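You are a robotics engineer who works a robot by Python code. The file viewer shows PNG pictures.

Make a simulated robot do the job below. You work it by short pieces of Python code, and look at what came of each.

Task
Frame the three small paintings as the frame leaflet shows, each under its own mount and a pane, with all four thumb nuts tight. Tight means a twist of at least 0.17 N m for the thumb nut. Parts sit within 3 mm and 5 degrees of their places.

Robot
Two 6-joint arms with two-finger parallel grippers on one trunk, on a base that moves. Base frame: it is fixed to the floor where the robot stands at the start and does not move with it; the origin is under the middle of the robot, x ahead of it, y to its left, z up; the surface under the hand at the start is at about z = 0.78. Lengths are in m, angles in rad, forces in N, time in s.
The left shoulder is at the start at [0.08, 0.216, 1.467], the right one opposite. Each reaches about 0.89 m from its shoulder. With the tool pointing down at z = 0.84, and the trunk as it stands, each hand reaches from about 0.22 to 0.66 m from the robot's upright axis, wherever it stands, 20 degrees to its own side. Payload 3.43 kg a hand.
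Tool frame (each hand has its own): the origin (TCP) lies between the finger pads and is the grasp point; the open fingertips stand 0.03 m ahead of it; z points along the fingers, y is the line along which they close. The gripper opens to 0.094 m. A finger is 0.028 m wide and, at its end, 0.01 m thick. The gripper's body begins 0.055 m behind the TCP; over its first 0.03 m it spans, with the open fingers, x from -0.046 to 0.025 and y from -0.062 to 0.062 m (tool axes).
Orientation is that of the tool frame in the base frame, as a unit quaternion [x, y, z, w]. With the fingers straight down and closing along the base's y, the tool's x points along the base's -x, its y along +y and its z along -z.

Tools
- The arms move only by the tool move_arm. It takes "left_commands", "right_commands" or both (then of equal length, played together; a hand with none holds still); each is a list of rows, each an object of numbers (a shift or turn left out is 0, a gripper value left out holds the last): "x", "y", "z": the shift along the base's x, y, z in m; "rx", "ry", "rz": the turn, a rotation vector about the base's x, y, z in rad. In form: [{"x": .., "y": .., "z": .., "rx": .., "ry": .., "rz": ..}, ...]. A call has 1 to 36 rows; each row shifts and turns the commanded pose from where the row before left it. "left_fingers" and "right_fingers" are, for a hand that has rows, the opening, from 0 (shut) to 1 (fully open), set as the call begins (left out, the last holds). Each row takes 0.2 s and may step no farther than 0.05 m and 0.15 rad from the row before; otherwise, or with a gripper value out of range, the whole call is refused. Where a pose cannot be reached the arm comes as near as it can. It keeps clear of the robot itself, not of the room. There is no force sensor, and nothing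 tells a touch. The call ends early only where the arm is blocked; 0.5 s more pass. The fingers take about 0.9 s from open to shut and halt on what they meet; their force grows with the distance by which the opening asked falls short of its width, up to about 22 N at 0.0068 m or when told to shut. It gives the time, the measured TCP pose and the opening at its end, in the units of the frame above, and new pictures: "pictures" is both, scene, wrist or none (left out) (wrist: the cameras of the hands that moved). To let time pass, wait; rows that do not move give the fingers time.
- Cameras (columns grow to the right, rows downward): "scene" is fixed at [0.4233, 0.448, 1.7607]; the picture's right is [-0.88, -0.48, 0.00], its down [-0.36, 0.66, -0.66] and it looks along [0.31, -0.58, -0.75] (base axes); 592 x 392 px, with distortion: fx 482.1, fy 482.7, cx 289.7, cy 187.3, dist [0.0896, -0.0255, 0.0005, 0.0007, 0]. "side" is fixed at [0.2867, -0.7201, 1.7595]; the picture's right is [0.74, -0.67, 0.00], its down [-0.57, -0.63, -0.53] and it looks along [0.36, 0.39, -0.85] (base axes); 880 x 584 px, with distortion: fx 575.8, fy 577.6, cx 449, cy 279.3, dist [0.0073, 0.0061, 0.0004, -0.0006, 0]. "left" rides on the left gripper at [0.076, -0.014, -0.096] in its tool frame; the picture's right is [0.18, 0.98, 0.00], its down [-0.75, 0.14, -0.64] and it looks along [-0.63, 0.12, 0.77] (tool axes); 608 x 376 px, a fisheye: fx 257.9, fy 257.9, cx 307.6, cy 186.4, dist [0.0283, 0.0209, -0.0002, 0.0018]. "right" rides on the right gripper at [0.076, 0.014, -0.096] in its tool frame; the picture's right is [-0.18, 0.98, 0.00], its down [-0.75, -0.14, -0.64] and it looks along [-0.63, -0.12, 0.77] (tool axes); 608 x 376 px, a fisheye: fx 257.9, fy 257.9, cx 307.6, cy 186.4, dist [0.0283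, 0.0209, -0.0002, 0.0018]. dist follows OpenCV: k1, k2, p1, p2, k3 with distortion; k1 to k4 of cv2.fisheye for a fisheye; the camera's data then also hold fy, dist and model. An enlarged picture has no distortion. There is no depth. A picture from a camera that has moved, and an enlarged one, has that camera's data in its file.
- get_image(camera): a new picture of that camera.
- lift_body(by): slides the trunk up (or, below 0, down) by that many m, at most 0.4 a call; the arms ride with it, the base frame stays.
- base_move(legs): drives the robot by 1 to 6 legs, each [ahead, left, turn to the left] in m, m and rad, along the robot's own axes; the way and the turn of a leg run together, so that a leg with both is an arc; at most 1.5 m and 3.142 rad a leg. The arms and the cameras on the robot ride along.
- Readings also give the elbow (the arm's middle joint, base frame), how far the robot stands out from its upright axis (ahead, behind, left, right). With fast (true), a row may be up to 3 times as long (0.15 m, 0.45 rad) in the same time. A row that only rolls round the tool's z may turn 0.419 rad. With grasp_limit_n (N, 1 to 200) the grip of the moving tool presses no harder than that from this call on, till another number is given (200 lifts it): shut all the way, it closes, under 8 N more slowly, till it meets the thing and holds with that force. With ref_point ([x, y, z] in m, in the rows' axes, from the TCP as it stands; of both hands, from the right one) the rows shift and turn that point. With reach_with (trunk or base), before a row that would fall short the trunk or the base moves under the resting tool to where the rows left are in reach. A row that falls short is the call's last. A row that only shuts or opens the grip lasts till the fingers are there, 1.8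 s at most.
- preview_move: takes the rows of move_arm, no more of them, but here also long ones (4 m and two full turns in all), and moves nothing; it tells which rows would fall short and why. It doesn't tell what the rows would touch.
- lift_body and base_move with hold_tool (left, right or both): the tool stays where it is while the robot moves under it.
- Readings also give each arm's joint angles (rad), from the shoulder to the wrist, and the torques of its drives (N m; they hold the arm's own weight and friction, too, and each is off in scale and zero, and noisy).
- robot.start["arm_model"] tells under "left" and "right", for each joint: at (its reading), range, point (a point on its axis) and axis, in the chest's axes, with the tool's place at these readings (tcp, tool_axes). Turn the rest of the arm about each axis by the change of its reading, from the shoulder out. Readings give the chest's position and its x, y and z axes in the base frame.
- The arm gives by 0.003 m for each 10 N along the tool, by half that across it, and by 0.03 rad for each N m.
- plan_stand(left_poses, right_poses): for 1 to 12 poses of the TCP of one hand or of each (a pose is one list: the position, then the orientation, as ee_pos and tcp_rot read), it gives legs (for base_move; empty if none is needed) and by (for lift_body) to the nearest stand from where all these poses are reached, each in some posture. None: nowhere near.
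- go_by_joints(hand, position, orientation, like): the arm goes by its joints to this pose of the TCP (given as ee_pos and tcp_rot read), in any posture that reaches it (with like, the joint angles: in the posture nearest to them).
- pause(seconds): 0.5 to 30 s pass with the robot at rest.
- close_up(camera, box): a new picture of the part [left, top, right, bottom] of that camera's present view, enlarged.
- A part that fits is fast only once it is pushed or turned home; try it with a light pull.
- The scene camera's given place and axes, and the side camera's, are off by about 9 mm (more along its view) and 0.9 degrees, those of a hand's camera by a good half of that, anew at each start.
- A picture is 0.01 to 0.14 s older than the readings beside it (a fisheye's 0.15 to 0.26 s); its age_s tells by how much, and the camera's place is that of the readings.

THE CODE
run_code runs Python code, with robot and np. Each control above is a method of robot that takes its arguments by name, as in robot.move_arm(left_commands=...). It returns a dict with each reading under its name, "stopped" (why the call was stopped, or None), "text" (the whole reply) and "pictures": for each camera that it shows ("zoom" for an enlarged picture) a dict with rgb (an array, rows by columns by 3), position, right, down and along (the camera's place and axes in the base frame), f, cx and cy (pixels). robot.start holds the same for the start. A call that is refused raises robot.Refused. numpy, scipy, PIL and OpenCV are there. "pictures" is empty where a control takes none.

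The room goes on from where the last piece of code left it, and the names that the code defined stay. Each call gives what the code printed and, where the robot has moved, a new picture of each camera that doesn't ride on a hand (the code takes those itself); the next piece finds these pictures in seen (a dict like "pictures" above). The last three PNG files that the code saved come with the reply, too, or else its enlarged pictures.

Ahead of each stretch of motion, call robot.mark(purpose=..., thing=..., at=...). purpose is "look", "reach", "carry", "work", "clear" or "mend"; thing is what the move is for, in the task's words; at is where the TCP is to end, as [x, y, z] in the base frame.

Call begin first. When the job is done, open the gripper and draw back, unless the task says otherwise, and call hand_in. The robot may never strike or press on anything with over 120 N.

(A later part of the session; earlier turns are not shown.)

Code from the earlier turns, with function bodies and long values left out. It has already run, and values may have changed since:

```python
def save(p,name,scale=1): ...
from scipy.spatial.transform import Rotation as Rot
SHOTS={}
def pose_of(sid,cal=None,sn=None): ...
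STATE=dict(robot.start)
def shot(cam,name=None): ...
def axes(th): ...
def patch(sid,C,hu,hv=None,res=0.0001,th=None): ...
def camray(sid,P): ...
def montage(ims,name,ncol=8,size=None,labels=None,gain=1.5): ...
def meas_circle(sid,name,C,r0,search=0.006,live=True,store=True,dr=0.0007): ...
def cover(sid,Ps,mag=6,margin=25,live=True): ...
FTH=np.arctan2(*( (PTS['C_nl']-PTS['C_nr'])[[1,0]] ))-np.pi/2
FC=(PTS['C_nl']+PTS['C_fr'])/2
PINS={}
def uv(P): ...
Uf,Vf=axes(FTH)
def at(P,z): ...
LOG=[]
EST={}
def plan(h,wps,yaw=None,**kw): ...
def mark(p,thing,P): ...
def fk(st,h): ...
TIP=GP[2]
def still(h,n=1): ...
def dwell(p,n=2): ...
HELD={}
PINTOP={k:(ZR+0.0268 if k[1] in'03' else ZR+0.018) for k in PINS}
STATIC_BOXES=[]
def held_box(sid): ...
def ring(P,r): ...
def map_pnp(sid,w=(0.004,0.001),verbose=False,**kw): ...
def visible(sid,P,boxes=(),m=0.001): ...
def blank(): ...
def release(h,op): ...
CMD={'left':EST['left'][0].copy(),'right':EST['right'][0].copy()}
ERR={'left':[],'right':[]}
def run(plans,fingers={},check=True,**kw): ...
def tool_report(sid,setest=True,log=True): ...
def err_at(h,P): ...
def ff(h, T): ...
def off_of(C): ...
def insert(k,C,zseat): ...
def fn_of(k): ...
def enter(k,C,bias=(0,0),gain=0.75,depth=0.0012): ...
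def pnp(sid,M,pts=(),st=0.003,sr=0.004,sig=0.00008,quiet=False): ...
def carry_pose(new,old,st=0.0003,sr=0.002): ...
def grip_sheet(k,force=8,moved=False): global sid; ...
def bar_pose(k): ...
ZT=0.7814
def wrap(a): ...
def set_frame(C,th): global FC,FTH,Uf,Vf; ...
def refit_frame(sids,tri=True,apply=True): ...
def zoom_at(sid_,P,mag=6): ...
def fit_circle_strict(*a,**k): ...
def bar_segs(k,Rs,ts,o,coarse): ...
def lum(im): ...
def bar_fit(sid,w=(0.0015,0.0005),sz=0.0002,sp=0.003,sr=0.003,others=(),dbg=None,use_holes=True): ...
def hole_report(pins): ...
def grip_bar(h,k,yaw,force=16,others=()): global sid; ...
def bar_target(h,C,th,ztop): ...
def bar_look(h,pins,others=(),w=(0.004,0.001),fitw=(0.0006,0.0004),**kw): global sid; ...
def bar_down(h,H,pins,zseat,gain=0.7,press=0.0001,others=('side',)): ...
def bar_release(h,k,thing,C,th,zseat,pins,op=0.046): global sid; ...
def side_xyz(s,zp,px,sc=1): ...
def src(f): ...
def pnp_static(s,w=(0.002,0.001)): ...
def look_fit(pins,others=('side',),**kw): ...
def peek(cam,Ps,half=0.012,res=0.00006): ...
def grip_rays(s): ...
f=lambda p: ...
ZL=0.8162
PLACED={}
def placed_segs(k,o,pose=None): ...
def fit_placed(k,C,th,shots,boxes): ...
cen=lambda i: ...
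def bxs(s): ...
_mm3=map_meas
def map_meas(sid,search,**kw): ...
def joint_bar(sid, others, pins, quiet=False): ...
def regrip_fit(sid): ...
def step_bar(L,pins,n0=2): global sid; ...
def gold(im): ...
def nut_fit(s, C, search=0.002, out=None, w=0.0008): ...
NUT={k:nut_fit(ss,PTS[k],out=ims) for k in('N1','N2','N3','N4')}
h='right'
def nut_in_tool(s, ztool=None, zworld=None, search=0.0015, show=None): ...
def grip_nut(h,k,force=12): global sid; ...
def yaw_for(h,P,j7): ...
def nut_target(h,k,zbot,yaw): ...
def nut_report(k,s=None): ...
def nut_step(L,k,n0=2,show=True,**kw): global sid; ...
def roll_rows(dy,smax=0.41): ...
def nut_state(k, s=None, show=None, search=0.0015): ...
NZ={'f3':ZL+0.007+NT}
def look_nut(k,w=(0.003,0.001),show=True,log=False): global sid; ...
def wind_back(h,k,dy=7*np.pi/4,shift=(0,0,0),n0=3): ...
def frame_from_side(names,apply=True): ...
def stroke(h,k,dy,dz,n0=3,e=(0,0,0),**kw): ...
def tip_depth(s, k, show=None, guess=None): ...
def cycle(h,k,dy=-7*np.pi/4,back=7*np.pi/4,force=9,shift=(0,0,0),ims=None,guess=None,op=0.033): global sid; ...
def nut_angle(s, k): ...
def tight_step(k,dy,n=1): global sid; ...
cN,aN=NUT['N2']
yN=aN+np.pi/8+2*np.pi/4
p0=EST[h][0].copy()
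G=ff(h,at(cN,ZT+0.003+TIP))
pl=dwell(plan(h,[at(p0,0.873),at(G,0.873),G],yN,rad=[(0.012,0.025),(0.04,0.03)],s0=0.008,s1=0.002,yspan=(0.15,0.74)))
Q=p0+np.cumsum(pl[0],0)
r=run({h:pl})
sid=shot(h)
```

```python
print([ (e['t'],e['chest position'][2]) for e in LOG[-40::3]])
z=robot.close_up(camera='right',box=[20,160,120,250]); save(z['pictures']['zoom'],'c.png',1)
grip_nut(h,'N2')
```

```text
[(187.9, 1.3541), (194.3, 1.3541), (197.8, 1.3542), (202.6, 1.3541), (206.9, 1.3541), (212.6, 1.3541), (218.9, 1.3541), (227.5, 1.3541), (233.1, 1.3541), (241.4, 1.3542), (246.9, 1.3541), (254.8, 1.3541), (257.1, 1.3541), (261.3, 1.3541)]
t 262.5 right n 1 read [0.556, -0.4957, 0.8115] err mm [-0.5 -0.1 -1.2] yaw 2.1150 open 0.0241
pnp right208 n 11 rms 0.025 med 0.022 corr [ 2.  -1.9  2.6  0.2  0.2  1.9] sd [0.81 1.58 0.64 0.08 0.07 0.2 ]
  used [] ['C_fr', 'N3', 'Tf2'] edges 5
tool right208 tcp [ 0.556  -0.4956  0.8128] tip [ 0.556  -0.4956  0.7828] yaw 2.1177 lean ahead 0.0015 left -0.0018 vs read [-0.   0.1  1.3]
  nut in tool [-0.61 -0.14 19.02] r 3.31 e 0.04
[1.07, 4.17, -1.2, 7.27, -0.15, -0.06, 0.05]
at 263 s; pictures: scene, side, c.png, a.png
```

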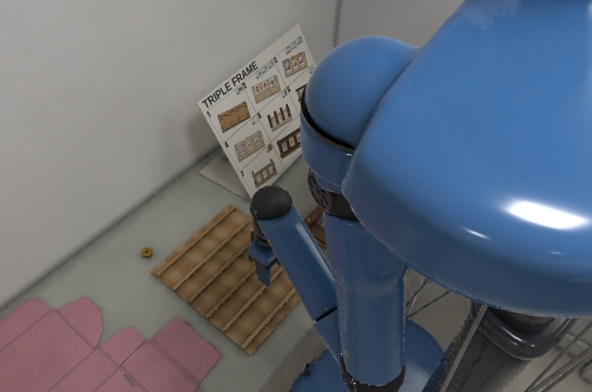

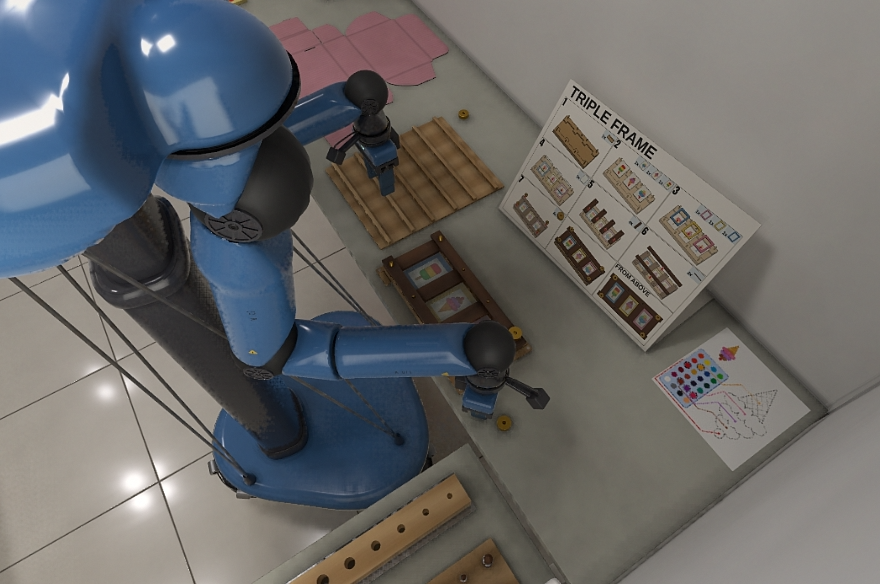

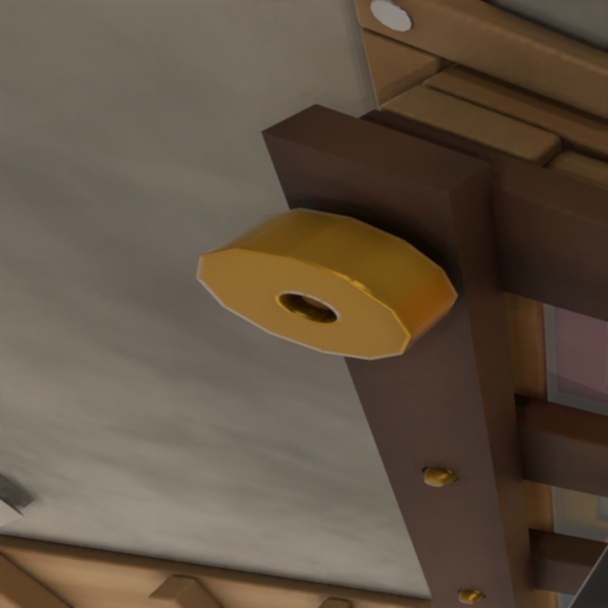

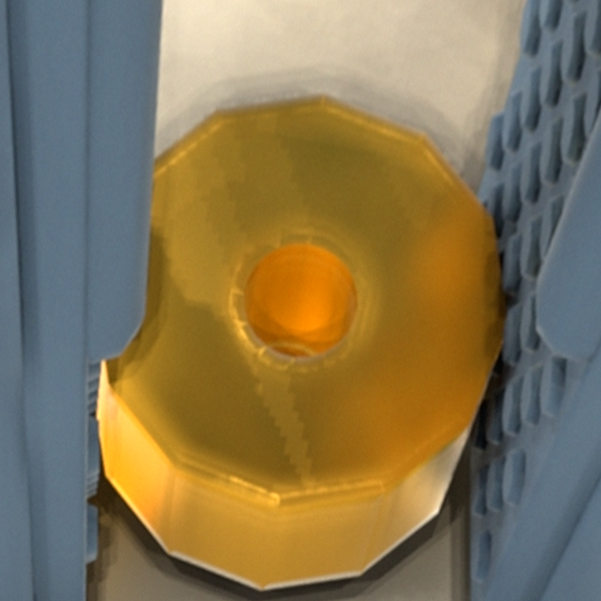

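```python
ss=shot('side'); s=sid
Pb=at(PINS['f3']-0.021*Vf,0.817)
ims=[]
for q in(ss,s):
    for P,hw in((Pb,0.016),(at(PINS['f3'],0.830),0.016)):
        cover(q,[P+a*hw*Uf+b*hw*Vf for a in(-1,0,1) for b in(-1,0,1)],margin=5); ims.append(patch(q,P,hw,res=0.00007,th=FTH)[0])
montage(ims,'a.png',2,gain=2.2)
Xs=meas_circle(ss,'n',at(PINS['f3'],0.830),0.0033,0.0015,store=False,dr=0.0003)[0]; Xr=meas_circle(s,'n',at(PINS['f3'],0.830),0.0033,0.002,store=False,dr=0.0003)[0]
def tri2(L):
    A=np.zeros((3,3));b=np.zeros(3)
    for q,X in L:
        o=pose_of(q)[1]; d=(X-o)/np.linalg.norm(X-o); M=np.eye(3)-np.outer(d,d); A+=M; b+=M@o
    return np.linalg.solve(A,b)
X=tri2([(ss,Xs),(s,Xr)]); print(X,(X-PINS['f3'])@Uf*1e3,(X-PINS['f3'])@Vf*1e3)
```

```text
[ 0.6793 -0.4493  0.8301] 0.09025218779387904 -0.2799297032137878
at 263 s; pictures: a.png
```

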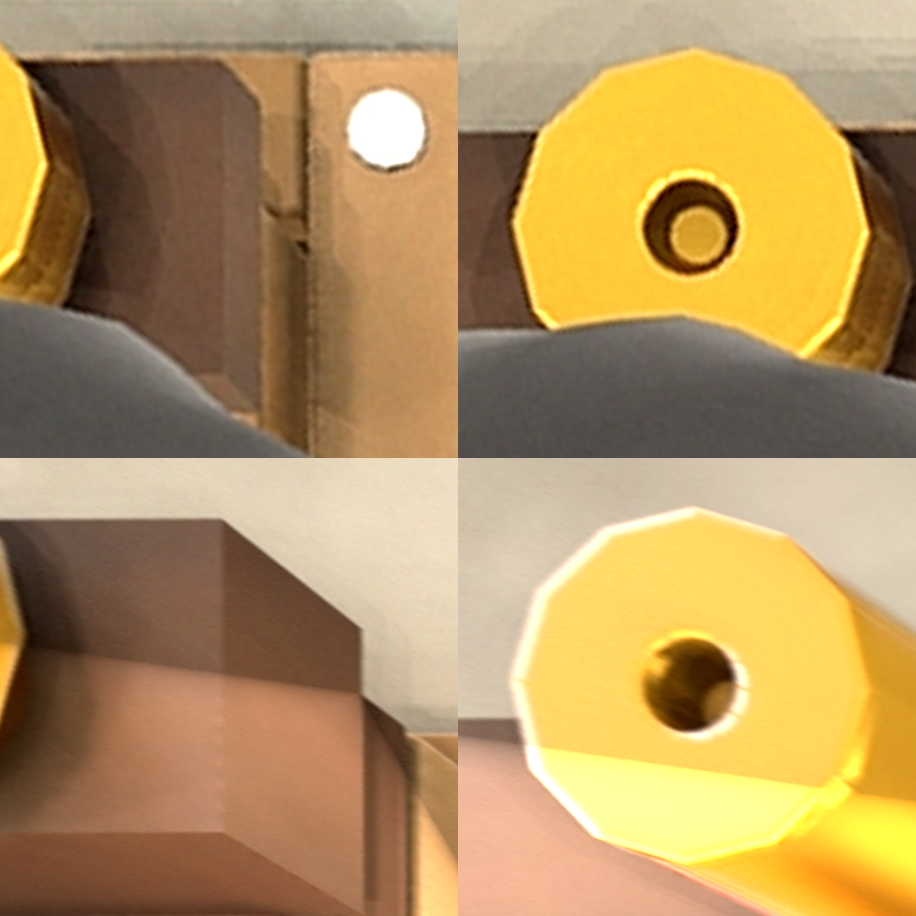

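```python
NT=0.0128; ZL=0.8170; ZN=0.8301; DONE={'f3'}
PLACED['LA']=(at(PLACED['LA'][0],ZL),PLACED['LA'][1]); PLACED.pop('LA')
def top_of(k): return (at(PINS[k],ZN),0.0033) if k in DONE else (at(PINS[k],PINTOP[k]),0.0018 if k[1] in'12' else 0.002)
def map_meas(sid,search,**kw):
    M,pts,tags=_mm3(sid,search,**kw); o=pose_of(sid)[1]
    M=[m for m in M if m.get('pin') not in DONE and m.get('pin')!=BUSY]
    if search>0.001: M=[m for m in M if 'pin' in m or m.get('w')!=0.4]
    bx=held_box(sid)+STATIC_BOXES
    for k in sorted(PINS):
        if k==BUSY: continue
        P,r0=top_of(k)
        if np.linalg.norm(P-o)>0.27 or not visible(sid,ring(P+[0,0,0.001],r0+0.0007),bx,m=0.0003).all(): continue
        X,r_,e_,v=meas_circle(sid,'t',P,r0,search,store=False,dr=0.0003)
        if e_<0.0001 and abs(r_-r0)<0.0003: pts.append((P,camray(sid,X))); tags.append('T'+k)
    return M,pts,tags
def frame_from_side(names=('n0','f0','n3','f3'),apply=True):
    ss=shot('side'); A=[];B=[]; used=[]
    for k in names:
        P,r0=top_of(k)
        if k==BUSY or not visible(ss,P).all(): continue
        X,r_,e_,v=meas_circle(ss,'t',P,r0,0.0015,store=False,dr=0.0003); n=v.shape[0]//2
        if gold(v[n-12:n+12,n-12:n+12]).mean()<0.2 or e_>0.00013: continue
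        c=np.cross([0,0,1],PINS[k]-FC); d=X-P; used.append(k)
        for i in(0,1): A.append([i==0,i==1,c[i]]); B.append(d[i])
    if len(A)<4: print('too few pins',used); return ss
    A=np.array(A,float);B=np.array(B); x=np.linalg.lstsq(np.r_[A,[[0,0,0.02]]],np.r_[B,0],rcond=None)[0]
    print('frame',used,'shift u %.2f v %.2f mm, turn %.4f, res'%(np.r_[x[:2],0]@Uf*1e3,np.r_[x[:2],0]@Vf*1e3,x[2]),np.round((A@x-B)*1e3,2))
    if apply:
        Rz=Rot.from_euler('z',x[2])
        for k in PLACED: C,th=PLACED[k]; PLACED[k]=(FC+np.r_[x[:2],0]+Rz.apply(C-FC),th+x[2])
        set_frame(FC+np.r_[x[:2],0],FTH+x[2])
    return ss
BUSY=None; frame_from_side()
for e_ in ERR[h][-2:]: e_[1][2]+=0.0015
CMD[h]=CMD[h]-np.array([0,0,0.0015])
k='n3'; BUSY=k
y3=yaw_for(h,PINS[k],-2.93); T=ff(h,nut_target(h,k,PINTOP[k]+0.003,y3)); p0=EST[h][0].copy(); print(y3,T,err_at(h,T))
mark('carry','thumb nut',at(T,ZN+0.02))
pl=dwell(plan(h,[at(p0,0.874),at(T,0.874),T],y3,rad=[(0.028,0.025),(0.025,0.009)],s0=0.006,s1=0.002,yspan=(0.2,0.8)))
Q=p0+np.cumsum(pl[0],0); print(np.c_[[uv(q) for q in Q],Q[:,2]-0.0318].round(3))
r=run({h:pl}); print(r[h+'_joint angles'],r[h+'_joint torques'])
frame_from_side()
sid=shot(h); map_pnp(sid,verbose=True); tool_report(sid); e=nut_report(k)
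save(SHOTS[sid]['pic'],'a.png',2)
```

```text
frame ['n0', 'f0', 'f3'] shift u 0.08 v 0.00 mm, turn -0.0006, res [ 0.04 -0.15 -0.02 -0.13 -0.01  0.29]
2.418524447909734 [ 0.5697 -0.4304  0.8633] [-0.001   0.0017  0.0014]
[[ 0.638 -0.384  0.789]
 [ 0.638 -0.384  0.805]
 [ 0.639 -0.379  0.832]
 [ 0.639 -0.357  0.842]
 [ 0.639 -0.337  0.842]
 [ 0.64  -0.325  0.841]
 [ 0.64  -0.319  0.838]
 [ 0.64  -0.317  0.834]
 [ 0.64  -0.317  0.832]
 [ 0.64  -0.317  0.832]
 [ 0.64  -0.317  0.832]]
Traceback (most recent call last):
  File "code147", line 42, in <module>
    r=run({h:pl}); print(r[h+'_joint angles'],r[h+'_joint torques'])
  File "code41", line 5, in run
    r=_run(plans,fingers,check,**kw)
  File "code24", line 37, in run
    if 'short' in t: raise RuntimeError(t)
                     ^^^^^^^^^^^^^^^^^^^^^
RuntimeError: right hand would fall short: row 4 (row 4: joint 6 at its end (1 is at the shoulder); short by 0.006 m and 0.035 rad; another posture of the arm reaches the last pose; with reach_with the robot looks for a place from which the rows are in reach)
at 263 s; pictures: scene, side, 2526_zoom.png, 2527_zoom.png
```

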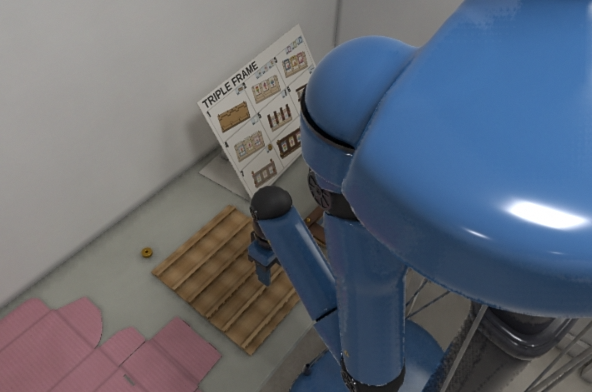

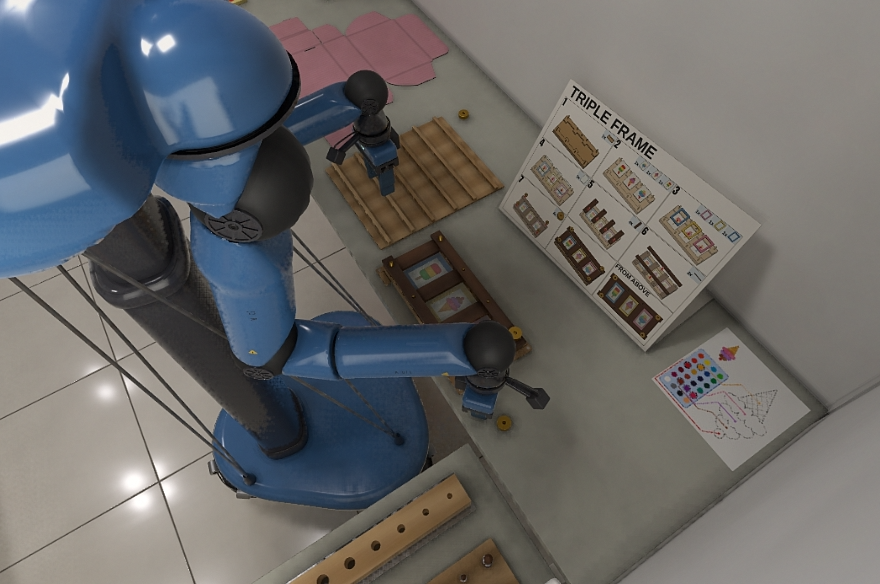

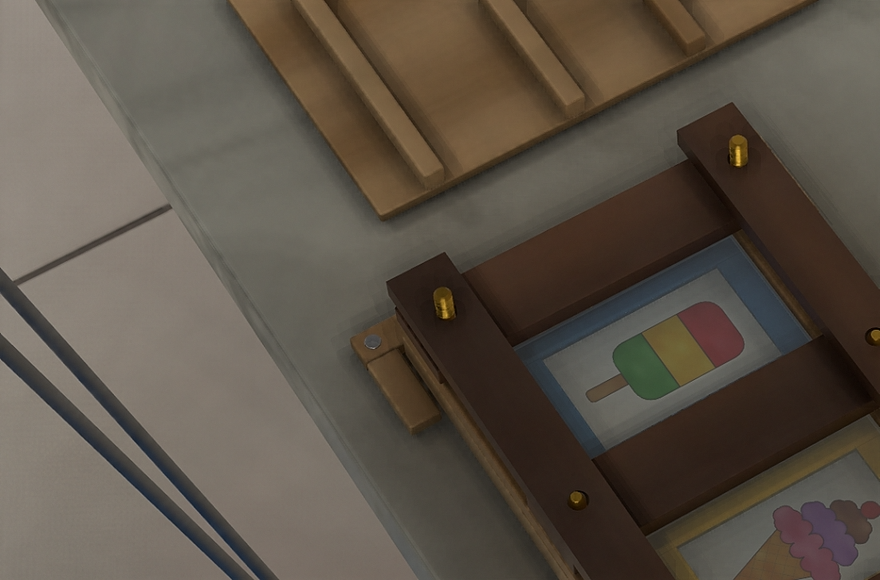

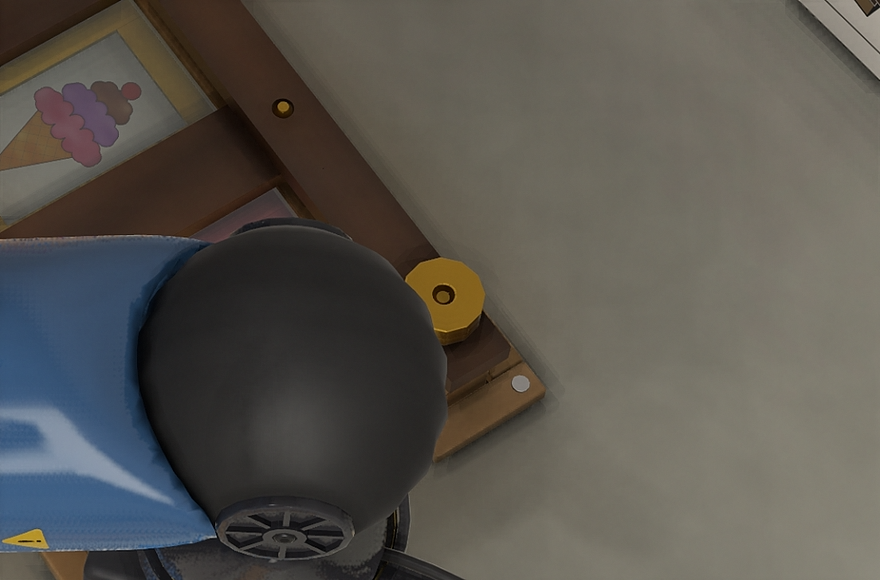

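```python
def with_j7(h,pl,j7_end):
    d,y=pl; p0=EST[h][0]; Q=np.r_[[p0],p0+np.cumsum(d,0)]; j0=STATE[h+'_joint angles'][6]
    s=np.r_[0,np.cumsum(np.linalg.norm(d[:,:2],axis=1))]; Y=np.array([yaw_for(h,q,j0+(j7_end-j0)*a/s[-1]) for q,a in zip(Q,s)])
    return d,np.diff(Y)
pl=with_j7(h,pl,-2.93); print(pl[1].round(3))
r=run({h:pl}); print(r[h+'_joint angles'],r[h+'_joint torques'])
frame_from_side()
sid=shot(h); map_pnp(sid,verbose=True); tool_report(sid); e=nut_report(k)
save(SHOTS[sid]['pic'],'a.png',2)
```

```text
[0.    0.    0.016 0.093 0.089 0.055 0.031 0.01  0.    0.    0.   ]
t 264.8 right n 11 read [0.5702, -0.4333, 0.863] err mm [ 0.5 -2.9 -0.3] yaw 2.4070 open 0.0241
[0.175, -0.403, 0.0, 2.283, -0.002, -1.876, -2.922] [1.15, 2.17, -1.14, 7.08, -0.18, 0.03, 0.03]
frame ['n0', 'f0'] shift u -0.03 v 0.15 mm, turn 0.0001, res [ 0.06 -0.01 -0.06  0.01]
pnp right212 n 18 rms 0.046 med 0.023 corr [-1.4 -1.7 -0.  -1.6 -0.1  0.6] sd [0.89 2.25 1.   0.25 0.07 0.19]
  used [] ['C_nr', 'Tf2', 'Tn1'] edges 12
[ 0.02  0.03  0.03  0.03  0.03  0.04 -0.02 -0.01 -0.01  0.01  0.01  0.02  0.01  0.02  0.04 -0.13 -0.11 -0.01  0.  ]
tool right212 tcp [ 0.5696 -0.4305  0.8648] tip [ 0.5698 -0.4306  0.8348] yaw 2.4066 lean ahead -0.0056 left -0.0006 vs read [-0.6  2.8  1.8]
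  nut over n3: du 0.29 dv -0.41, underside 4.68 over the tip, 16.00 over the bar
at 265 s; pictures: scene, side, a.png
```

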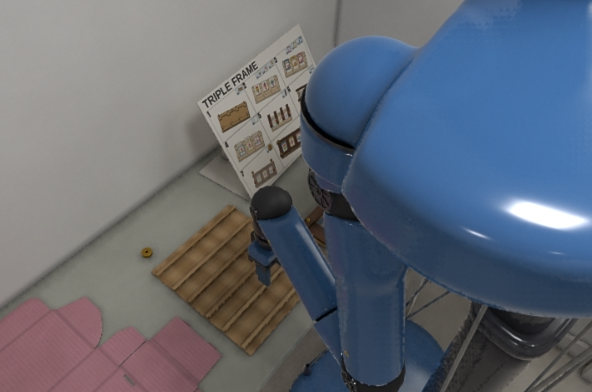

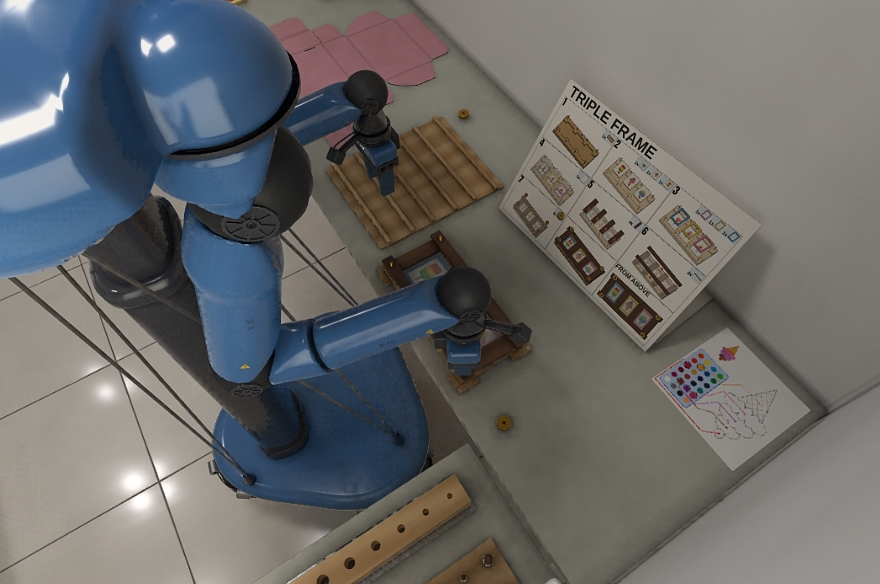

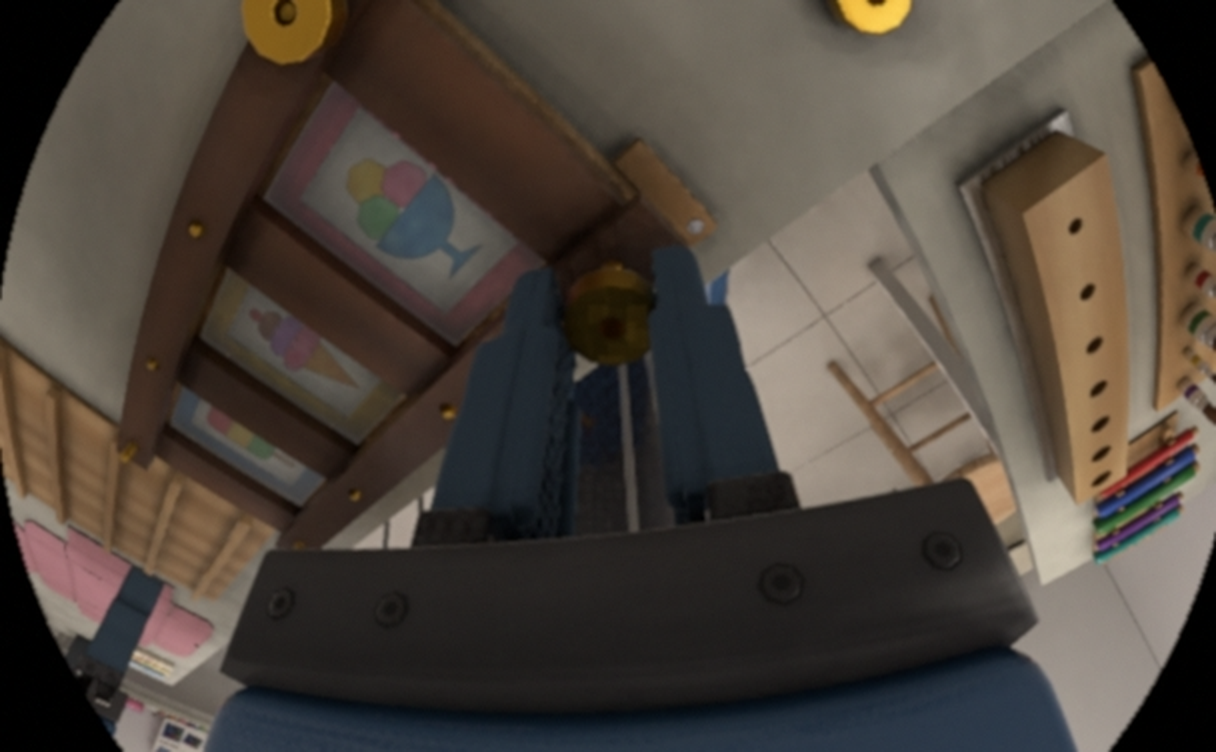

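```python
e=nut_step([[-0.2,0.3,-3.2],[0,0,-2.0],[0,0,-2.0]],k)
```

```text
t 265.9 right n 5 read [0.5696, -0.4325, 0.855] err mm [-0.  -2.2 -2.6] yaw 2.4070 open 0.0241
[0.175, -0.407, 0.0, 2.262, -0.002, -1.854, -2.922] [1.0, 2.6, -1.23, 7.51, -0.17, 0.25, 0.06] None
pnp right213 n 20 rms 0.048 med 0.021 corr [ 0.2 -1.  -0.1 -2.5 -0.4 -0.4] sd [0.74 0.93 0.65 0.11 0.07 0.13]
  used [] ['C_nr', 'Tf1', 'Tf2', 'Tn1'] edges 12
tool right213 tcp [ 0.5696 -0.4305  0.857 ] tip [ 0.5697 -0.4306  0.8271] yaw 2.4062 lean ahead -0.0044 left -0.0001 vs read [-0.  2.  2.]
cmd [-0.2  0.3 -7.2] 0.0000 got [-0.11  0.05 -7.78] -0.0004 est-cmd [-0.71  1.11  2.56]
  nut in tool [-0.59 -0.11 19.02] r 3.33 e 0.03
  nut over n3: du 0.18 dv -0.36, underside -3.10 over the tip, 8.22 over the bar
at 266 s; pictures: scene, side, a.png
```

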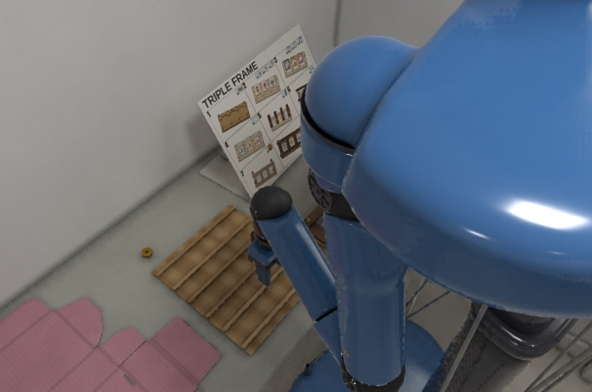

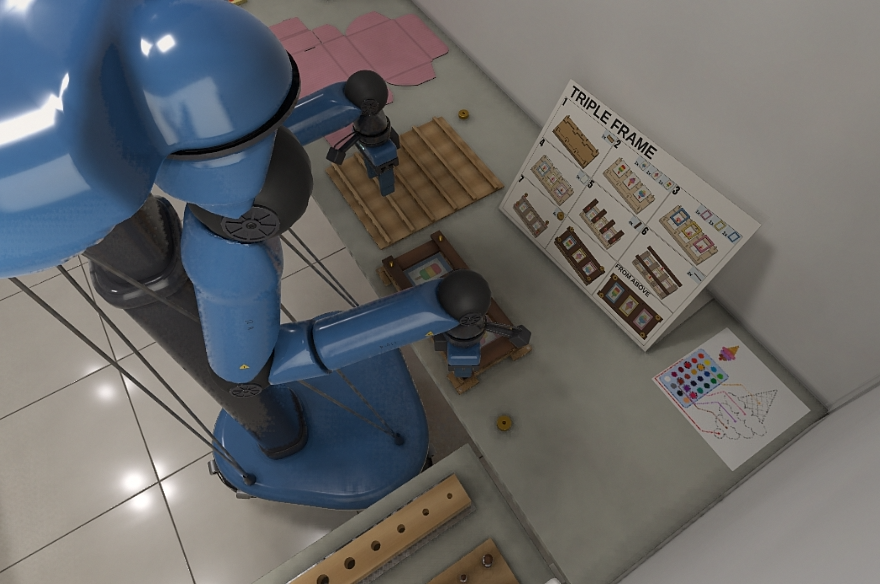

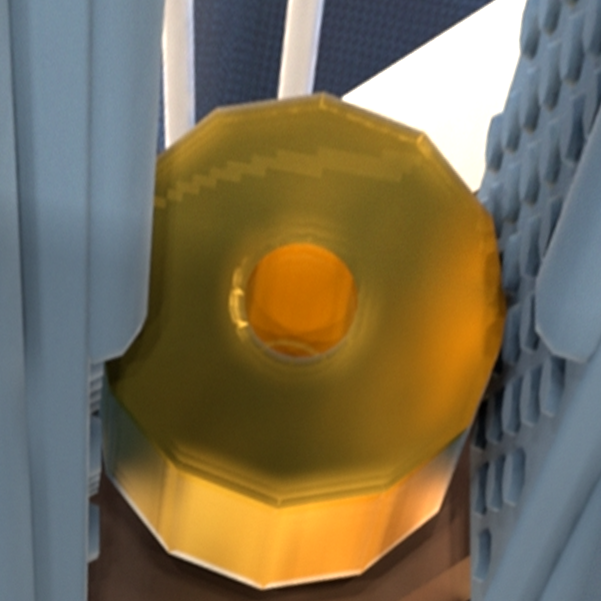

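```python
mark('work','thumb nut',at(PINS[k],ZN+0.02))
e=nut_step([[0,0.1,-1.8],[0,0,-1.5]],k)
NZ[k]=0.835; nut_state(k)
```

```text
t 266.8 right n 4 read [0.5686, -0.431, 0.8523] err mm [-1.1 -0.5 -1.4] yaw 2.4070 open 0.0238
[0.171, -0.408, 0.0, 2.251, -0.002, -1.841, -2.92] [1.01, 2.48, -1.17, 7.2, -0.04, 0.19, 0.04] None
pnp right214 n 19 rms 0.059 med 0.021 corr [ 2.2 -1.2  1.5 -2.6  0.6  0.5] sd [0.93 0.96 0.71 0.13 0.08 0.17]
  used [] ['C_nr', 'Tf1', 'Tf2', 'Tn1'] edges 11
tool right214 tcp [ 0.5701 -0.4302  0.8537] tip [ 0.5702 -0.4303  0.8237] yaw 2.4066 lean ahead -0.0031 left -0.0003 vs read [1.5 0.8 1.4]
cmd [ 0.   0.1 -3.3] 0.0000 got [ 0.44  0.36 -3.37] 0.0004 est-cmd [-0.23  1.29  2.48]
  nut in tool [-0.84 -0.1  19.02] r 3.37 e 0.04
  nut over n3: du 0.62 dv 0.00, underside -6.47 over the tip, 4.85 over the bar
  nut on n3: top z 0.83428, gap to bar 4.48, lateral -0.33, bore r 3.33 e 0.03; in tool [-1.09  0.19 19.39]
at 267 s; pictures: scene, side, a.png
```

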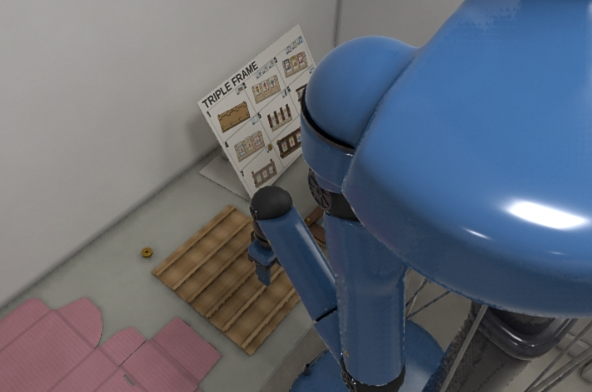

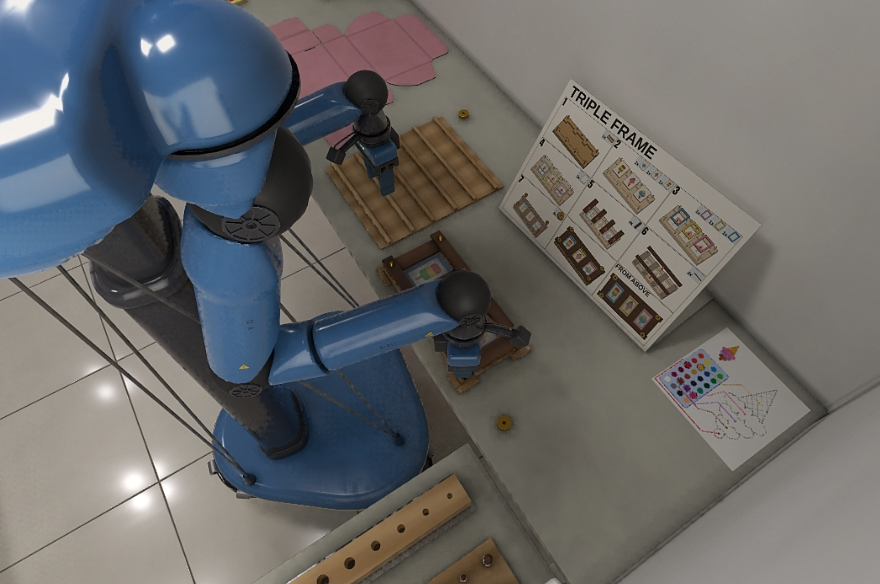

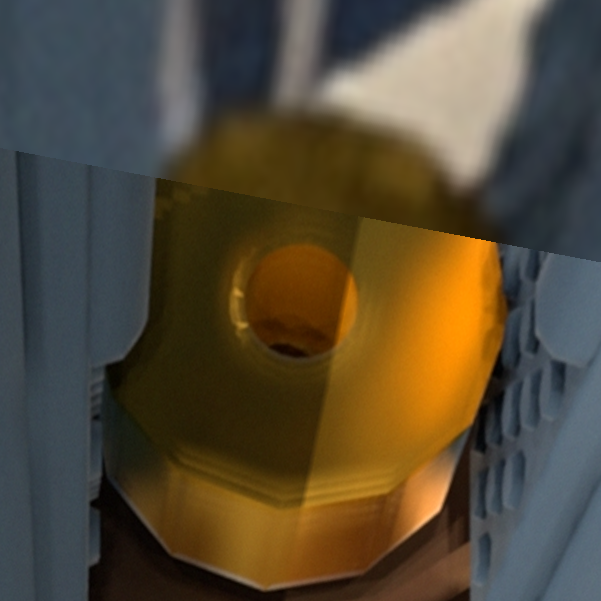

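```python
def after_stroke(k,ims=None,guess=None):
    global sid
    sid=shot(h); map_pnp(sid,w=(0.004,0.001)); tool_report(sid,log=False)
    C=at(PINS[k],NZ[k]); zoom_at(sid,C); SHOTS[sid]['tiles']=SHOTS[sid]['tiles'][-1:]
    nut_state(k); nut_angle(sid,k); print('  est-cmd',np.round((EST[h][0]-CMD[h])*1e3,2))
    return tip_depth(sid,k,ims,guess)
HELD.clear()
r=stroke(h,k,-5.82,-0.001,e=-0.0005*axes(EST[h][1])[0]); NZ[k]-=0.0009
ims=[]; D=[after_stroke(k,ims)]
ims.append(patch(sid,at(PINS[k],NZ[k]),0.018,res=0.00007,th=EST[h][1])[0]); montage(ims,'a.png',gain=1.8)
```

```text
t 270.5 right n 18 read [0.5686, -0.4306, 0.8524] err mm [-1.7 -0.5 -0.3] yaw 2.8748 open 0.0226
[0.173, -0.408, 0.0, 2.248, 0.0, -1.841, 2.897] [1.26, 2.6, -1.09, 7.07, -0.04, -0.03, 0.0] None
pnp right215 n 20 rms 0.153 med 0.051 corr [ 1.3  1.   1.2 -1.8  0.4  1. ] sd [0.63 1.85 0.65 0.15 0.1  0.08]
  used ['n0'] ['N3', 'Tf2', 'Tn1', 'Tn2'] edges 11
tool right215 tcp [ 0.5699 -0.4301  0.8521] tip [ 0.5698 -0.4301  0.8221] yaw 2.8716 lean ahead 0.0020 left -0.0015 vs read [ 1.3  0.5 -0.3]
  nut on n3: top z 0.83257, gap to bar 2.77, lateral 0.07, bore r 3.31 e 0.02; in tool [-0.71 -0.22 19.52]
  flats at 7.4 deg (mod 30), to the tool -7.1 deg, res 0.017
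  est-cmd [-0.7   1.32  1.89]
  tip 4.69 mm under the top (lateral -0.06)
at 271 s; pictures: scene, side, a.png
```

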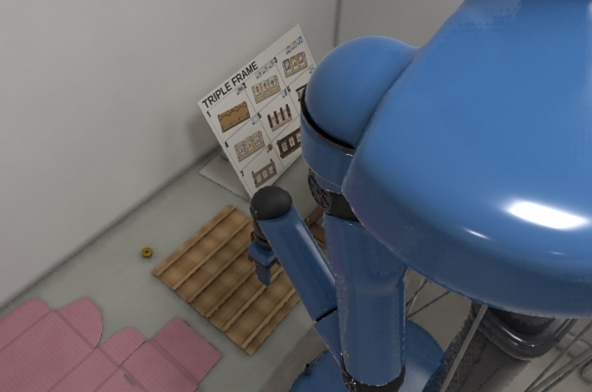

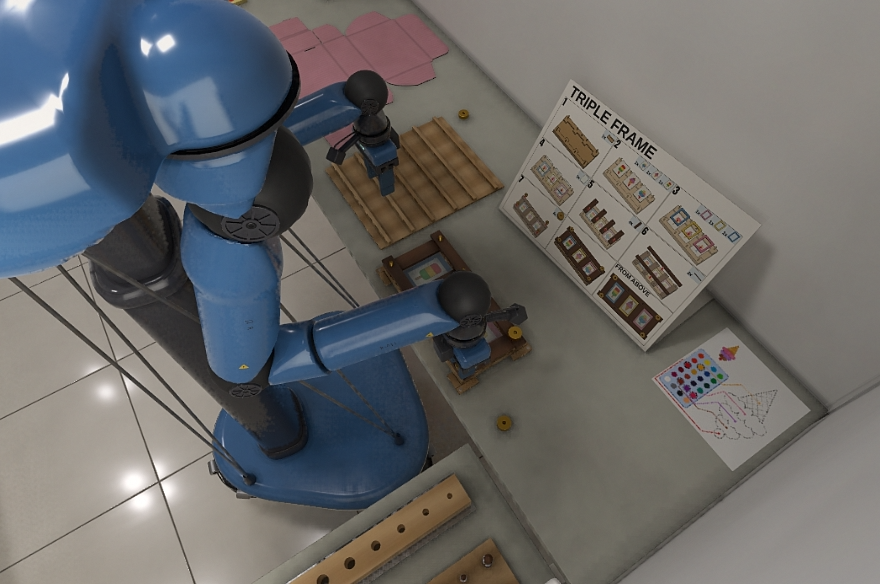

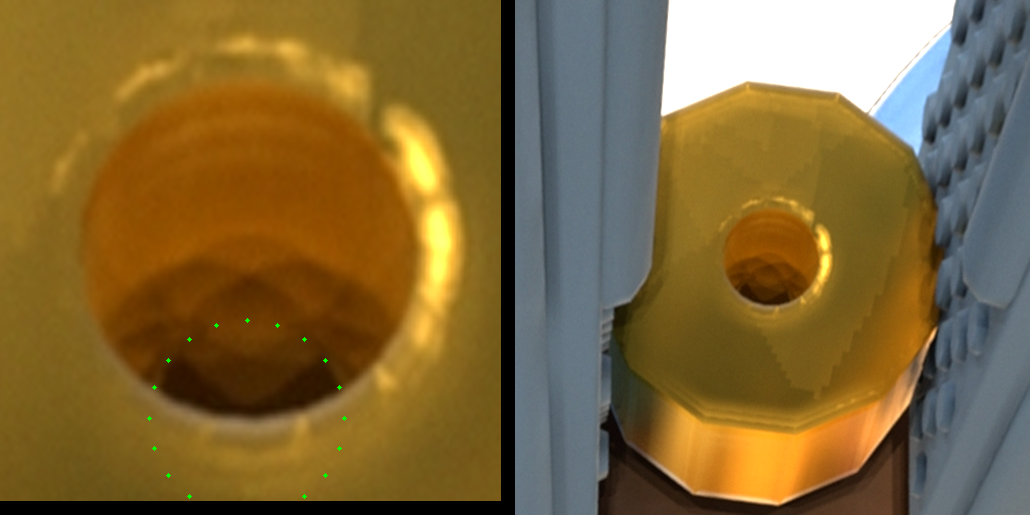

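```python
def cycle(h,k,dy=-7*np.pi/4,back=7*np.pi/4,force=10,ims=None,guess=None,op=0.033,lift=0.0,shift=(0,0,0)):
    release(h,op); wind_back(h,k,back,shift=np.array(shift)+[0,0,lift],n0=0)
    run({h:still(h)},{h:0.0},grasp_limit_n=force)
    r=stroke(h,k,dy,dy/(2*np.pi)*0.001,n0=3); NZ[k]+=dy/(2*np.pi)*0.001
    return after_stroke(k,ims,guess)
def lift_for(k,d): return float(np.clip((PINTOP[k]+0.0003+d+0.0203)-EST[h][0][2],-0.001,0.002))
ims=ims[:1]
for i in range(3):
    lf=lift_for(k,D[-1]); lf=lf if abs(lf)>0.0007 else 0; print('lift',lf)
    D.append(cycle(h,k,ims=ims,guess=D[-1]-0.000875,lift=lf))
    if D[-1]<0.0027: break
montage(ims,'a.png',5,(360,360),gain=1.8); print(np.round(np.array(D)*1e3,2))
```

```text
lift 0.0015270323288844034
t 271.3 right n 1 read [0.5687, -0.4306, 0.8521] err mm [-1.1 -0.5  0. ] yaw 2.8748 open 0.033
t 274.8 right n 15 read [0.5697, -0.4311, 0.853] err mm [-0.1 -1.  -0.6] yaw 2.0872 open 0.033
[0.173, -0.408, 0.0, 2.253, 0.0, -1.843, -2.602] [1.4, 2.15, -1.14, 7.01, -0.06, 0.05, 0.11] None
t 276.1 right n 1 read [0.5691, -0.4312, 0.8511] err mm [-0.7 -1.1 -2.5] yaw 2.0872 open 0.0228
t 279.7 right n 18 read [0.5705, -0.4313, 0.8506] err mm [ 0.7 -1.2 -2.1] yaw 2.8708 open 0.0228
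[0.171, -0.408, 0.0, 2.248, 0.0, -1.84, 2.899] [1.02, 2.56, -1.13, 6.94, 0.01, -0.18, 0.05] None
pnp right216 n 20 rms 0.193 med 0.041 corr [ 1.1  2.4  4.6 -1.8  0.4  1.2] sd [0.64 1.99 0.83 0.17 0.11 0.09]
  used ['n0'] ['N3', 'Tf2', 'Tn1', 'Tn2'] edges 11
tool right216 tcp [ 0.5705 -0.4303  0.8524] tip [ 0.5705 -0.4303  0.8224] yaw 2.8744 lean ahead 0.0012 left -0.0001 vs read [0.  1.  1.8]
  nut on n3: top z 0.83136, gap to bar 1.56, lateral 0.05, bore r 3.36 e 0.03; in tool [-1.39 -0.22 21.  ]
  flats at 22.7 deg (mod 30), to the tool 8.0 deg, res 0.015
  est-cmd [-0.03  1.13  1.51]
  tip 3.99 mm under the top (lateral 0.06)
lift 0
t 280.5 right n 1 read [0.5706, -0.4313, 0.8503] err mm [ 0.1 -1.  -2.1] yaw 2.8708 open 0.0328
t 284.0 right n 15 read [0.569, -0.4309, 0.8506] err mm [-1.5 -0.6 -1.8] yaw 2.0926 open 0.0328
[0.175, -0.41, 0.0, 2.25, -0.002, -1.838, -2.608] [1.36, 2.76, -1.17, 7.4, -0.09, -0.17, 0.08] None
t 285.1 right n 1 read [0.5694, -0.4308, 0.8502] err mm [-1.1 -0.5 -2.2] yaw 2.0899 open 0.0224
t 288.8 right n 18 read [0.5697, -0.4316, 0.8507] err mm [-0.8 -1.3 -0.8] yaw 2.8728 open 0.0224
[0.175, -0.41, 0.0, 2.246, 0.0, -1.833, 2.897] [0.96, 2.62, -1.15, 6.9, -0.07, -0.11, 0.06] None
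pnp right217 n 20 rms 0.147 med 0.052 corr [ 1.4  2.3  3.1 -0.8 -0.1  1.9] sd [0.64 1.98 0.77 0.17 0.11 0.09]
  used ['n0'] ['N3', 'Tf2', 'Tn1', 'Tn2'] edges 11
tool right217 tcp [ 0.57   -0.4302  0.8515] tip [ 0.57   -0.4302  0.8215] yaw 2.8729 lean ahead -0.0013 left 0.0003 vs read [0.3 1.4 0.8]
  nut on n3: top z 0.83098, gap to bar 1.18, lateral 0.17, bore r 3.35 e 0.03; in tool [-0.92 -0.32 20.48]
  flats at 7.9 deg (mod 30), to the tool -6.8 deg, res 0.016
  est-cmd [-0.49  1.15  1.5 ]
  tip 2.97 mm under the top (lateral -0.02)
lift 0
t 289.9 right n 1 read [0.5694, -0.4312, 0.8512] err mm [-0.6 -1.  -0.3] yaw 2.8728 open 0.0327
t 293.3 right n 15 read [0.5695, -0.4311, 0.8506] err mm [-0.5 -0.9 -0.9] yaw 2.0899 open 0.0327
[0.171, -0.41, 0.0, 2.246, -0.002, -1.836, -2.601] [1.41, 2.33, -1.2, 7.4, -0.1, 0.04, 0.05] None
t 294.6 right n 1 read [0.5696, -0.4313, 0.8512] err mm [-0.4 -1.1 -0.3] yaw 2.0899 open 0.0228
t 298.3 right n 18 read [0.5696, -0.4313, 0.8503] err mm [-0.4 -1.1 -0.3] yaw 2.8646 open 0.0228
[0.176, -0.41, 0.0, 2.244, 0.002, -1.834, 2.901] [0.91, 1.62, -1.12, 6.27, -0.11, 0.14, 0.09] None
pnp right218 n 20 rms 0.177 med 0.042 corr [ 2.3  0.8  2.5 -1.  -0.6  1.5] sd [0.66 1.85 0.76 0.16 0.11 0.08]
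  used ['n0'] ['N3', 'Tf2', 'Tn1', 'Tn2'] edges 11
tool right218 tcp [ 0.5697 -0.4302  0.8508] tip [ 0.5697 -0.4301  0.8208] yaw 2.8663 lean ahead 0.0009 left -0.0031 vs read [0.1 1.1 0.5]
  nut on n3: top z 0.82965, gap to bar -0.15, lateral 0.04, bore r 3.33 e 0.03; in tool [-0.59 -0.24 21.11]
  flats at 22.4 deg (mod 30), to the tool 8.2 deg, res 0.015
  est-cmd [-0.8   1.34  1.67]
  tip 2.02 mm under the top (lateral -0.02)
[4.69 3.99 2.97 2.02]
at 298 s; pictures: scene, side, a.png
```

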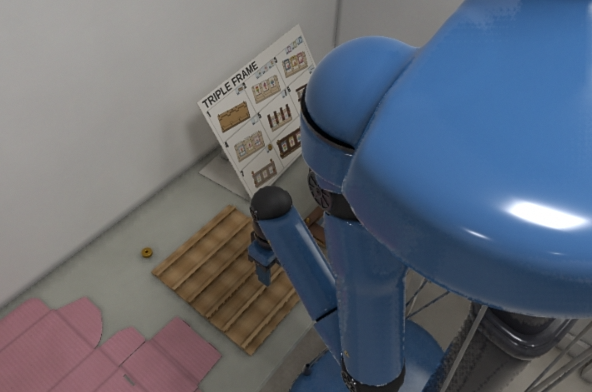

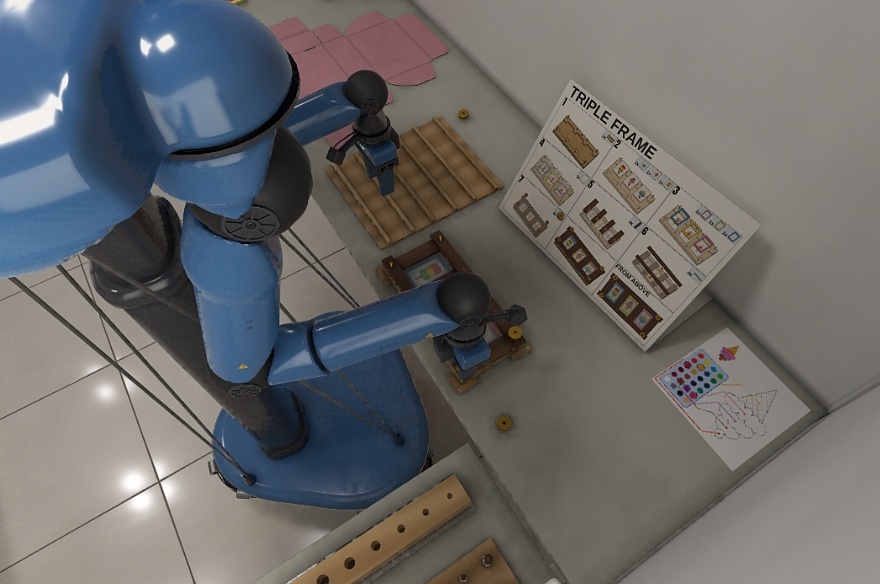

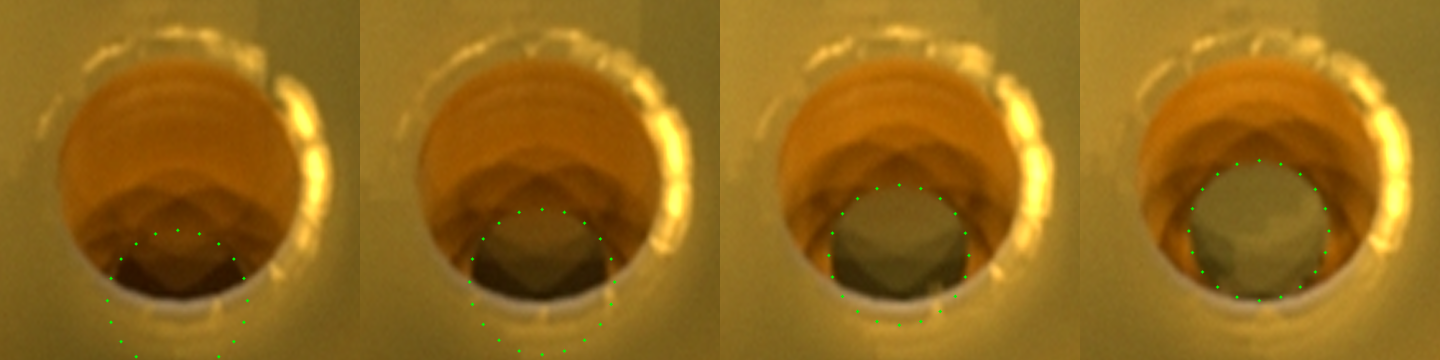

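```python
ZERO7={'right':0.06,'left':0.03}
def turn(h,dy):
    n=int(np.ceil(abs(dy)/0.14)) if abs(dy)<0.3 else None
    w=np.full(n,dy/n) if n else roll_rows(dy)
    r=run({h:dwell((np.zeros((len(w),3)),w),1)},check=False); tq=r[h+'_joint torques'][6]-ZERO7[h]
    print('    turn %.2f  j7 %.3f  twist %.2f N m  opening %.4f'%(dy,r[h+'_joint angles'][6],tq,r[h+'_opening']),r[h+'_joint torques']); return tq
def seat(h,k,quick,back=7*np.pi/4,lift=0.0,step=0.26):
    release(h,0.033); wind_back(h,k,back,shift=(0,0,lift),n0=0)
    r=run({h:still(h)},{h:0.0},grasp_limit_n=20); print(r[h+'_joint angles'],r[h+'_joint torques'])
    tq=turn(h,-quick)
    while tq<0.07 and STATE[h+'_joint angles'][6]+step<2.95: tq=turn(h,-step)
    return tq
tq=seat(h,k,np.radians(130))
NZ[k]=0.8301; ims=[]; d=after_stroke(k,ims,guess=0.0016); montage(ims,'a.png',gain=1.8)
```

```text
t 299.1 right n 1 read [0.5696, -0.4311, 0.8486] err mm [-0.1 -1.  -2.2] yaw 2.8728 open 0.0332
t 302.5 right n 15 read [0.5703, -0.4297, 0.8481] err mm [ 0.6  0.4 -2.7] yaw 2.0899 open 0.0332
[0.169, -0.407, 0.0, 2.239, -0.003, -1.838, -2.601] [1.44, 2.62, -1.2, 6.93, -0.17, 0.02, 0.05] None
t 303.2 right n 1 read [0.57, -0.4299, 0.8479] err mm [ 0.3  0.2 -2.9] yaw 2.0899 open 0.0225
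[0.178, -0.408, 0.0, 2.241, 0.003, -1.831, -2.606] [1.29, 2.79, -1.09, 7.14, -0.02, -0.08, 0.02]
t 305.0 right n 8 read [0.5698, -0.4299, 0.8476] err mm [ 0.1  0.2 -3.2] yaw -0.1802 open 0.0223
    turn -2.27  j7 -0.332  twist 0.01 N m  opening 0.0223 [1.6, 4.13, -1.21, 8.2, -0.28, 0.38, 0.07]
t 306.3 right n 3 read [0.5699, -0.4299, 0.8479] err mm [ 0.2  0.2 -2.9] yaw -0.4415 open 0.0223
    turn -0.26  j7 -0.070  twist -0.02 N m  opening 0.0223 [0.9, 3.81, -1.13, 8.65, -0.21, -0.05, 0.04]
t 307.0 right n 3 read [0.5694, -0.4315, 0.8479] err mm [-0.3 -1.4 -2.9] yaw -0.7004 open 0.0223
    turn -0.26  j7 0.188  twist 0.02 N m  opening 0.0223 [1.18, 3.06, -1.12, 8.24, -0.17, 0.13, 0.08]
t 308.0 right n 3 read [0.5695, -0.4317, 0.8482] err mm [-0.2 -1.6 -2.6] yaw -0.9604 open 0.0223
    turn -0.26  j7 0.447  twist 0.01 N m  opening 0.0223 [1.14, 3.86, -1.26, 8.88, -0.17, -0.01, 0.07]
t 308.7 right n 3 read [0.5694, -0.4317, 0.8478] err mm [-0.3 -1.6 -3. ] yaw -1.2226 open 0.0223
    turn -0.26  j7 0.707  twist 0.10 N m  opening 0.0223 [1.17, 3.81, -1.13, 8.16, -0.16, -0.17, 0.16]
pnp right219 n 3 rms 0.069 med 0.049 corr [-0.  -0.1  0.2  0.   0.2 -0.1] sd [2.5  2.5  2.49 2.96 0.88 2.93]
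  used [] [] edges 3
tool right219 tcp [ 0.5714 -0.4302  0.8487] tip [ 0.5714 -0.4301  0.8188] yaw -1.2243 lean ahead -0.0034 left 0.0012 vs read [2.  1.5 0.9]
  nut on n3: top z 0.83120, gap to bar 1.40, lateral 1.84, bore r 3.23 e 0.06; in tool [ 1.14 -1.91 17.54]
  flats at 13.0 deg (mod 30), to the tool -6.8 deg, res 0.030
  est-cmd [ 0.88  1.32 -0.36]
  tip 1.53 mm under the top (lateral -0.06)
at 309 s; pictures: scene, side, a.png
```

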